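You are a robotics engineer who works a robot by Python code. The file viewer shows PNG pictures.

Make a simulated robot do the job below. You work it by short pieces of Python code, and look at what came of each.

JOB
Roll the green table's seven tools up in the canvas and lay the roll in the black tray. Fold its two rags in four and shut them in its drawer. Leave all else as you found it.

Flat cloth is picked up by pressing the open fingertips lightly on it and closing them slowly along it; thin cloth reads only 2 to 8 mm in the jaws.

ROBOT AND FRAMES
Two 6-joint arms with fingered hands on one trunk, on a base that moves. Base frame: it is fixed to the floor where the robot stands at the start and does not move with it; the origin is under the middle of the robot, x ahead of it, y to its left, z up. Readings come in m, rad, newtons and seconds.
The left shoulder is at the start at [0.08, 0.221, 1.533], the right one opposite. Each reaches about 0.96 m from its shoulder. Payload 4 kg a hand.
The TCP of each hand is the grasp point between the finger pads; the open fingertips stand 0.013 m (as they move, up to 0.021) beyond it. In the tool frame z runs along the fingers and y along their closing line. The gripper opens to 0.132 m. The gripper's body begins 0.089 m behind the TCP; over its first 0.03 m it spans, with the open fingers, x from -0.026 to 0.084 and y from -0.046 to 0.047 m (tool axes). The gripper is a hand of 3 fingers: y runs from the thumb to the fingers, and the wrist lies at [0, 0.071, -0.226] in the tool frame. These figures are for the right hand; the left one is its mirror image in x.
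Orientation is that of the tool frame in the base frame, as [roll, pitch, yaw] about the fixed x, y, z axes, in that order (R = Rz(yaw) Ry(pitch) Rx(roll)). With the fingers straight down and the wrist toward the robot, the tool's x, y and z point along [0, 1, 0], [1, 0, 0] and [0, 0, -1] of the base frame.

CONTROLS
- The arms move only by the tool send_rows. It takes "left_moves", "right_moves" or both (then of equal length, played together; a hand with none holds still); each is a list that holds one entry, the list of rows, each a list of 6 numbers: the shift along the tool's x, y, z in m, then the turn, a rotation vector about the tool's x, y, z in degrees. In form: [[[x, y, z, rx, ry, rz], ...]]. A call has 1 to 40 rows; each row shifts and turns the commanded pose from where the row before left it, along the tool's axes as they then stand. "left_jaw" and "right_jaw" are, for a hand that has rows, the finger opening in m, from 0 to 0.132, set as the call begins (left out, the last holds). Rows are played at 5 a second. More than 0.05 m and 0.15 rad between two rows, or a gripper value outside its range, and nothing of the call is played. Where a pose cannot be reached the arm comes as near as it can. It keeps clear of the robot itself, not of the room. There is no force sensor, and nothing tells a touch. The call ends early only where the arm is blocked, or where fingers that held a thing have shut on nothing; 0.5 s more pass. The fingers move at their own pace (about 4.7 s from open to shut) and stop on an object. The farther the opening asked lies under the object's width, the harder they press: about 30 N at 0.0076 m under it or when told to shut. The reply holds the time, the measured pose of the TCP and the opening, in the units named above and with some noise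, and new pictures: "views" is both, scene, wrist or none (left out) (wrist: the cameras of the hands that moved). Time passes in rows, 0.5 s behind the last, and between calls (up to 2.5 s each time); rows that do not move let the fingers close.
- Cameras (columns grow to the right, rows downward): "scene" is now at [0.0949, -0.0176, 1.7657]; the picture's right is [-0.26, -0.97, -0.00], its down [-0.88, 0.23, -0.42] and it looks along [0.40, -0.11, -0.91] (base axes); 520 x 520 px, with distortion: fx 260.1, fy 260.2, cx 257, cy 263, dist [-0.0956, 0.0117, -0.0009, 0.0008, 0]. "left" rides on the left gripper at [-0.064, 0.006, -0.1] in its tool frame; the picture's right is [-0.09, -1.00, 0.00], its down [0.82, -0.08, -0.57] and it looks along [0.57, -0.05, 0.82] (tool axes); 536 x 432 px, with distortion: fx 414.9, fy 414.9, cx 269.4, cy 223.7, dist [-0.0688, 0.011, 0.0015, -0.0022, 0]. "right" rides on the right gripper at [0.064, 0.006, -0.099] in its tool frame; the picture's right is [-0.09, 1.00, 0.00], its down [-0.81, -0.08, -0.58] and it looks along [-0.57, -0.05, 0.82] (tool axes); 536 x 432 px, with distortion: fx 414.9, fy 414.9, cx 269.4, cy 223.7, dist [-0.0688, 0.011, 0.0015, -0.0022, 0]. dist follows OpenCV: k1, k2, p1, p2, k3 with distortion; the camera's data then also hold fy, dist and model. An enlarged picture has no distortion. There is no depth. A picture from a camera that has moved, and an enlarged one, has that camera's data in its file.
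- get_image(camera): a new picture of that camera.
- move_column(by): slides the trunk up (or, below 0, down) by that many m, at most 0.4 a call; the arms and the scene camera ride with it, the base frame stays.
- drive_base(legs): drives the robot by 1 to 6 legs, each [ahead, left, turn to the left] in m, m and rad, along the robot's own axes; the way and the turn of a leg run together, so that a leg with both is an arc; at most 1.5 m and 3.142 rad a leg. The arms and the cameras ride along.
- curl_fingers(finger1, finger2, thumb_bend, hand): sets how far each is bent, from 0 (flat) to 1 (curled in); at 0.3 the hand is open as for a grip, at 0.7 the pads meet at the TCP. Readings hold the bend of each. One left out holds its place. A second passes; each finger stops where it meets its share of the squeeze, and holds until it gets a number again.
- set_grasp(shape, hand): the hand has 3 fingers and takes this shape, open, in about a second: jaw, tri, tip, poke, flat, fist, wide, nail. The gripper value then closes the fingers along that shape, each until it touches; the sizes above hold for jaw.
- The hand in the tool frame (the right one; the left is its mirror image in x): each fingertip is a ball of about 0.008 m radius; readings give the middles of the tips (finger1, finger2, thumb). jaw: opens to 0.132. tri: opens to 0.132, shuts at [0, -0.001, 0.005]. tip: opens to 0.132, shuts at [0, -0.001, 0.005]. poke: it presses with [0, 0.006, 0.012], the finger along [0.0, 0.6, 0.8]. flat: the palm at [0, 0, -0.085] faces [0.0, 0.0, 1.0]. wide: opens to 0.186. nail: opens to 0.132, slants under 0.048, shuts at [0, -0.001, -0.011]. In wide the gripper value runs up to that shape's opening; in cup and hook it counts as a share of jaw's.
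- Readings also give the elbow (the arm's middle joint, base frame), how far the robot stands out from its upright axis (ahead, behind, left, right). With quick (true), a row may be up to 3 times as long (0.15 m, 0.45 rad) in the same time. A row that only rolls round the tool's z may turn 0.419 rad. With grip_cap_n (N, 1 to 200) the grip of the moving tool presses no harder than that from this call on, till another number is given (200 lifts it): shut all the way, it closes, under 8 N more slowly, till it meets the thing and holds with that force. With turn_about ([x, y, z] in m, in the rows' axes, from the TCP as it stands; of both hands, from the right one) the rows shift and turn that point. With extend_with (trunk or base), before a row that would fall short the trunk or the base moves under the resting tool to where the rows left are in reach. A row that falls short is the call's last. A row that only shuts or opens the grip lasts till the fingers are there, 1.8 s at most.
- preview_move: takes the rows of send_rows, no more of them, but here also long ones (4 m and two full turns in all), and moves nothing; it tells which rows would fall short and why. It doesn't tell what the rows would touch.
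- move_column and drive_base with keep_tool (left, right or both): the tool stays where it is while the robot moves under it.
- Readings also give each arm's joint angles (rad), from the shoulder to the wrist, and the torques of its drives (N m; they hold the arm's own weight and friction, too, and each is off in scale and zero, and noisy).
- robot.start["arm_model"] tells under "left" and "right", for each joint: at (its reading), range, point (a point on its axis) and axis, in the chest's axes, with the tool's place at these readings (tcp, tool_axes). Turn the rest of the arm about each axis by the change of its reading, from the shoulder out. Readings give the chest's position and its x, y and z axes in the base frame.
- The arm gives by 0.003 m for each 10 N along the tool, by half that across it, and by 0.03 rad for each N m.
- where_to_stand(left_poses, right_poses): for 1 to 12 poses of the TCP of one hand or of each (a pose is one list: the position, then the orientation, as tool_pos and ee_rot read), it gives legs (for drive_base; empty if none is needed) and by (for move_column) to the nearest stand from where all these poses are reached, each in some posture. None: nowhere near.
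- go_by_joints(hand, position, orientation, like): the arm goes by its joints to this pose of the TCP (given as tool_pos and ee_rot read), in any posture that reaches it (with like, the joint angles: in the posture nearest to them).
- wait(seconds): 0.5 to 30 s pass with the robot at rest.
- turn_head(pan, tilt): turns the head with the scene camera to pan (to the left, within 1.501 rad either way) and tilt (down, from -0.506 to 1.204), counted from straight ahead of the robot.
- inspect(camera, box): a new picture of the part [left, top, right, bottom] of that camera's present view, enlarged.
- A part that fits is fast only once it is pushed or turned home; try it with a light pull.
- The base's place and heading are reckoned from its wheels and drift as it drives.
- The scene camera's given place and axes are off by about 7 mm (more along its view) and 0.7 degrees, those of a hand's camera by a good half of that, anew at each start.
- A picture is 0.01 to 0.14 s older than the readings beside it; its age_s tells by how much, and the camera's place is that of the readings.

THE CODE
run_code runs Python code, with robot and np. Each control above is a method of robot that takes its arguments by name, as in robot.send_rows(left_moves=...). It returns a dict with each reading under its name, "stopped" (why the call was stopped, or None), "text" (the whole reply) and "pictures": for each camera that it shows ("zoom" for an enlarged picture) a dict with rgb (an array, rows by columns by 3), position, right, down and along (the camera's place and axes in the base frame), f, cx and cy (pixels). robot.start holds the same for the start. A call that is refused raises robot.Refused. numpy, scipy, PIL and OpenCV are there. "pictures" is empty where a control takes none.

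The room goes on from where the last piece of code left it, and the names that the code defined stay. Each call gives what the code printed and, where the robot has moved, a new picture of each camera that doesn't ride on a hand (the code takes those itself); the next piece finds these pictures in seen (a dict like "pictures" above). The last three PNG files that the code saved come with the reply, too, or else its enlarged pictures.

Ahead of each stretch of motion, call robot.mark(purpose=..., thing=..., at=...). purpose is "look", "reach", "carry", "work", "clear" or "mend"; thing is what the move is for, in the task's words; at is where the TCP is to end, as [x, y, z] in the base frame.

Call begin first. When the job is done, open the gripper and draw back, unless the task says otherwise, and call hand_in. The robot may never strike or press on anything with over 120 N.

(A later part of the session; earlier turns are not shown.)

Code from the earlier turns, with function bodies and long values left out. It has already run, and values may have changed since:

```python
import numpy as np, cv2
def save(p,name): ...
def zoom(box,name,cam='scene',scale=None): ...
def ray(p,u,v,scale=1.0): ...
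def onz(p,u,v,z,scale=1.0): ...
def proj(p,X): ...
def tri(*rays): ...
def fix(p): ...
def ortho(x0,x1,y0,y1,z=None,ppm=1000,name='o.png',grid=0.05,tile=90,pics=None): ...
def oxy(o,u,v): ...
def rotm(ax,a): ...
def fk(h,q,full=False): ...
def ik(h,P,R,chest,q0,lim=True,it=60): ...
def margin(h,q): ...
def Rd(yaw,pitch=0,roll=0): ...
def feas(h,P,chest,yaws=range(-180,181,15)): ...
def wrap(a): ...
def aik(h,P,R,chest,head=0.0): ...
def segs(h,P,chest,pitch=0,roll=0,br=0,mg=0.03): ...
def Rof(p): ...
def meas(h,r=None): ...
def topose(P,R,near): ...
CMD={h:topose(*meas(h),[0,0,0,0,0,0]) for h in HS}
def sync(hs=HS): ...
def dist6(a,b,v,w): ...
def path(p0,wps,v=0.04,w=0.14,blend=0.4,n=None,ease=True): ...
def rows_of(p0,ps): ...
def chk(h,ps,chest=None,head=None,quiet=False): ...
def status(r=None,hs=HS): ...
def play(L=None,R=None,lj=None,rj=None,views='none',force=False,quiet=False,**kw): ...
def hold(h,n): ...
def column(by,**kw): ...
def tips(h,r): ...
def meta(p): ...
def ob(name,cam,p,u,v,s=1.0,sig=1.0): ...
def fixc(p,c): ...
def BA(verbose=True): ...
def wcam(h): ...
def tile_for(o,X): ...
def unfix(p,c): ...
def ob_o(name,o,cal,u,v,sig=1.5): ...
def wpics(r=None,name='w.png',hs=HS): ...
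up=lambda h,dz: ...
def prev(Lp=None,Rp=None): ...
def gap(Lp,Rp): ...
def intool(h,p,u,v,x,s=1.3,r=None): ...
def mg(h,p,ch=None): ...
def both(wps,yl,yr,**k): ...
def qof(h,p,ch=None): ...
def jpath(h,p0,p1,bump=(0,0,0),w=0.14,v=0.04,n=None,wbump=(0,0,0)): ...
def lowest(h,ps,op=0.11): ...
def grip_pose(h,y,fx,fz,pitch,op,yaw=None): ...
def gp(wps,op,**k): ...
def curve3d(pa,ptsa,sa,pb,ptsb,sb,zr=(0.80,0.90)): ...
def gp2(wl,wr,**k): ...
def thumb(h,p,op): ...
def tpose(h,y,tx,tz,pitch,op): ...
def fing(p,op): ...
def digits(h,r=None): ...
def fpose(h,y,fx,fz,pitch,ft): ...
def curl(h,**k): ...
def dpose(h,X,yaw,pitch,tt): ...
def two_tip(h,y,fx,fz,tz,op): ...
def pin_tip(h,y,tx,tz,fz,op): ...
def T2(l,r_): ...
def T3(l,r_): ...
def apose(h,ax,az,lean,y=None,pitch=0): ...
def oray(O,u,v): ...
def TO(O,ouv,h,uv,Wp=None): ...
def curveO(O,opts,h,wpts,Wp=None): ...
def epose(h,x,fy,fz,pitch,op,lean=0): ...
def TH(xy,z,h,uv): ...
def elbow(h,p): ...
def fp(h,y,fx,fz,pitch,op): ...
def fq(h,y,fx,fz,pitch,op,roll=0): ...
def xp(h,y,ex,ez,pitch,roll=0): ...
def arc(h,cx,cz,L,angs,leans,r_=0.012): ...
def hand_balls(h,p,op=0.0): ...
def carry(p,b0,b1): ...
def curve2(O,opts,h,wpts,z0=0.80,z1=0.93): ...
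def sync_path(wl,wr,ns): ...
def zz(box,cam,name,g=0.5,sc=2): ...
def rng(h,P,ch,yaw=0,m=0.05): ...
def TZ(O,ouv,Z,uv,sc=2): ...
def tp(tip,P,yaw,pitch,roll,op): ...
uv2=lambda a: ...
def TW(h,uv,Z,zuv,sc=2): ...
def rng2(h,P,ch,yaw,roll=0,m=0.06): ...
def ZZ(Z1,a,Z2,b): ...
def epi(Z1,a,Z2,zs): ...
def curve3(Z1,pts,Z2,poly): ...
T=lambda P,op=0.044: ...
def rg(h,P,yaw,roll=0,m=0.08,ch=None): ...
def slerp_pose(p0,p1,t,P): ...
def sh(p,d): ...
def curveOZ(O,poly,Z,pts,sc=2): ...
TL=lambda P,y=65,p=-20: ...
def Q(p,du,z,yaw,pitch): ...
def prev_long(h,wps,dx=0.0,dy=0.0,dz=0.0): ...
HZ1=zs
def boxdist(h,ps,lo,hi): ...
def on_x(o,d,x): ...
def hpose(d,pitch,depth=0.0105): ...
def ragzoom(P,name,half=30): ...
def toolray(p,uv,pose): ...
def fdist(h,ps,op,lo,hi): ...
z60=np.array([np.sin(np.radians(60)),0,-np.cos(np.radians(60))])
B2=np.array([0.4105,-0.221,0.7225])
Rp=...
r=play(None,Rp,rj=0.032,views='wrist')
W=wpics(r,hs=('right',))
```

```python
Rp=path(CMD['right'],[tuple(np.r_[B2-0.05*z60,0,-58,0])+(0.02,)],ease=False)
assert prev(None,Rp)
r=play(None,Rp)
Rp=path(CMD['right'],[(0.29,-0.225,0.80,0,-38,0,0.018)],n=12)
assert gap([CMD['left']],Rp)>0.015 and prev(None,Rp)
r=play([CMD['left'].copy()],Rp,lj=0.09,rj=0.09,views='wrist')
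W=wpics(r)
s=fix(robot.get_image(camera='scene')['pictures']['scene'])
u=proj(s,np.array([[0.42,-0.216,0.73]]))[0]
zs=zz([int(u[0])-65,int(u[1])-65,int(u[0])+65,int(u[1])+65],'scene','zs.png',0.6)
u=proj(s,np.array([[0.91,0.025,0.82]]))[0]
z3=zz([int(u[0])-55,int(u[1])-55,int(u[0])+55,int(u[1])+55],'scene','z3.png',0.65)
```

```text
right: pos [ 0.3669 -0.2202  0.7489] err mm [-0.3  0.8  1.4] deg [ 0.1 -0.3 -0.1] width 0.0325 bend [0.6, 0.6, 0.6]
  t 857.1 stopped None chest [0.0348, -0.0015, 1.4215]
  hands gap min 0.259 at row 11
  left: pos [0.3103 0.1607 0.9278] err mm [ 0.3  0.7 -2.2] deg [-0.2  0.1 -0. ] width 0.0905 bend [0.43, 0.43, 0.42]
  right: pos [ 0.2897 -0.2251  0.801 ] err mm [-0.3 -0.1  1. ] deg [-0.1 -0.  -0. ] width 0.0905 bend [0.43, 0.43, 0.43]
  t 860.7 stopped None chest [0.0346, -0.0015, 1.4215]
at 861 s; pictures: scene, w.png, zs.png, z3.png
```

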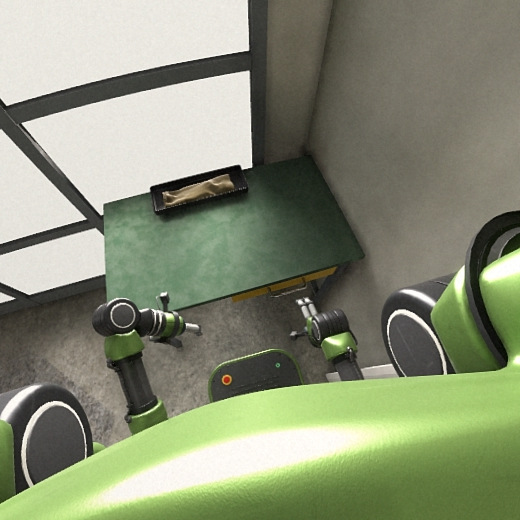

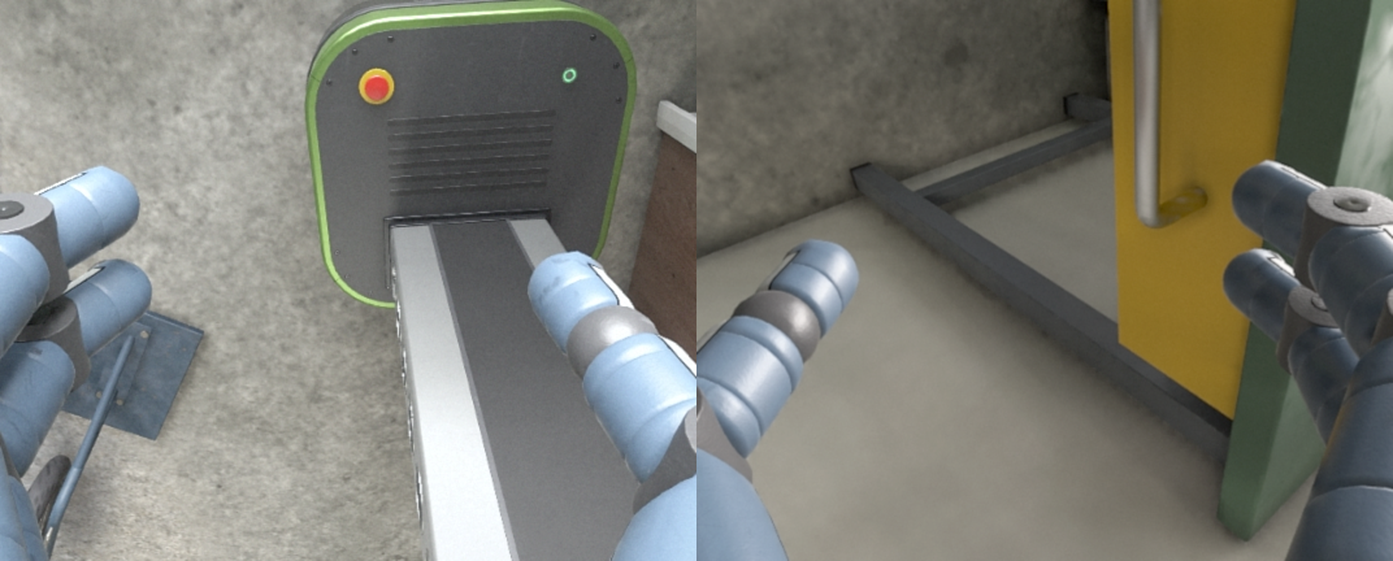

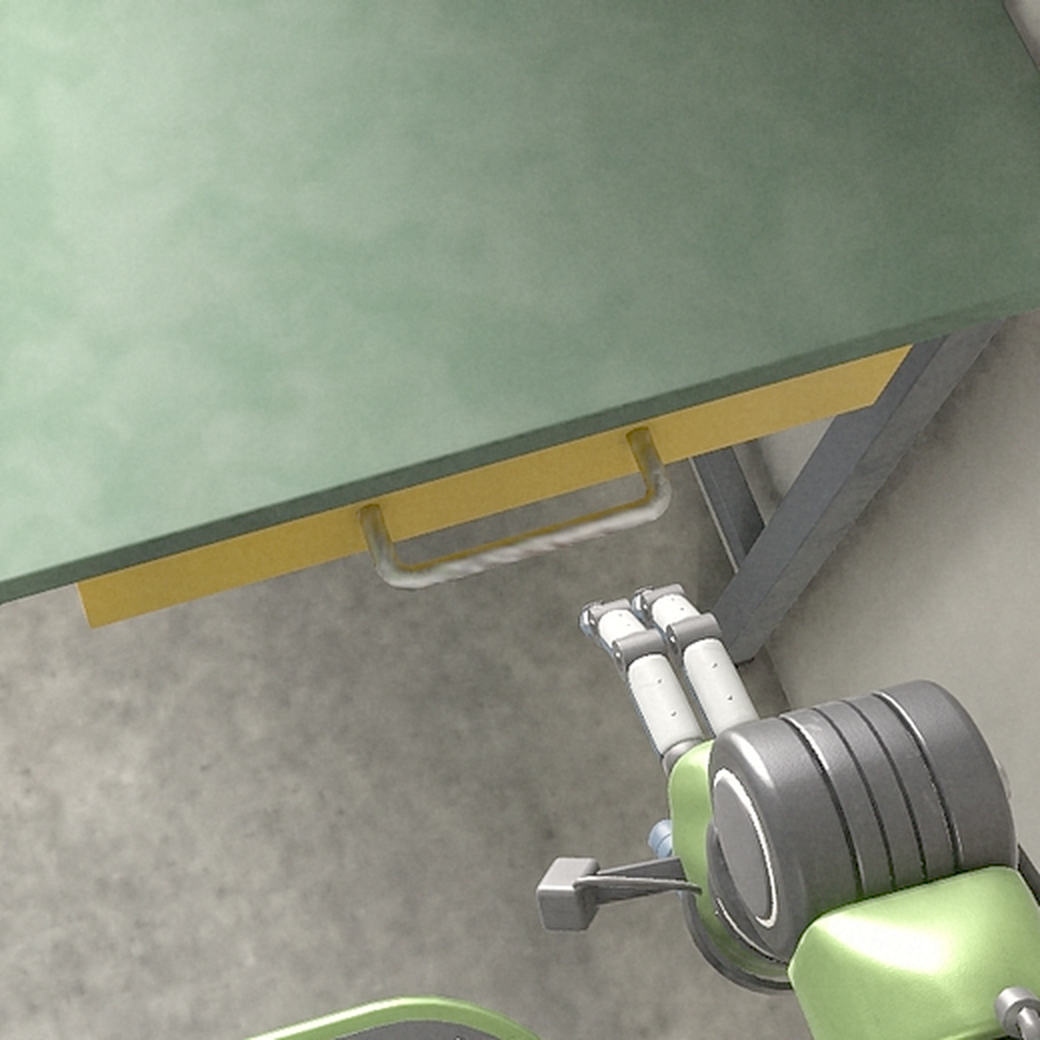

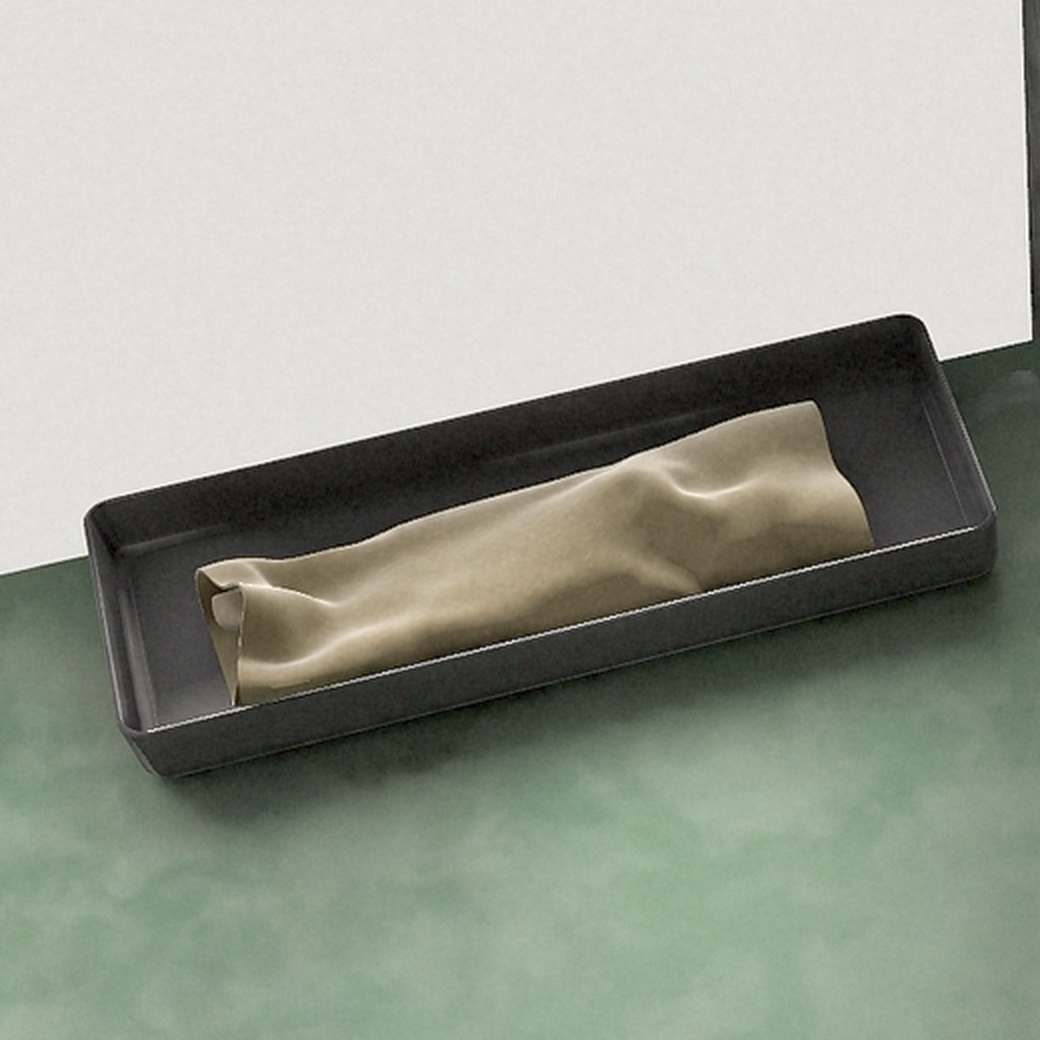

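```python
print('now   ',[np.round(onz(zs,*uv,0.7225,2),4) for uv in [(405,577),(535,546),(660,507)]],'front low',np.round(onz(zs,92,628,0.66,2),4))
print('before',[np.round(onz(HZ1,*uv,0.7225,2),4) for uv in [(410,574),(530,543),(647,508)]],'front low',np.round(onz(HZ1,120,617,0.66,2),4))
```

```text
now    [array([ 0.4088, -0.1547,  0.7225]), array([ 0.4066, -0.2201,  0.7225]), array([ 0.409 , -0.2855,  0.7225])] front low [ 0.445  -0.0023  0.66  ]
before [array([ 0.4095, -0.1545,  0.7225]), array([ 0.4082, -0.2199,  0.7225]), array([ 0.4095, -0.2854,  0.7225])] front low [ 0.4456 -0.0027  0.66  ]
at 861 s; pictures: none, as the robot has not moved
```

Request:
hand_in()

```text
Handed in.
```

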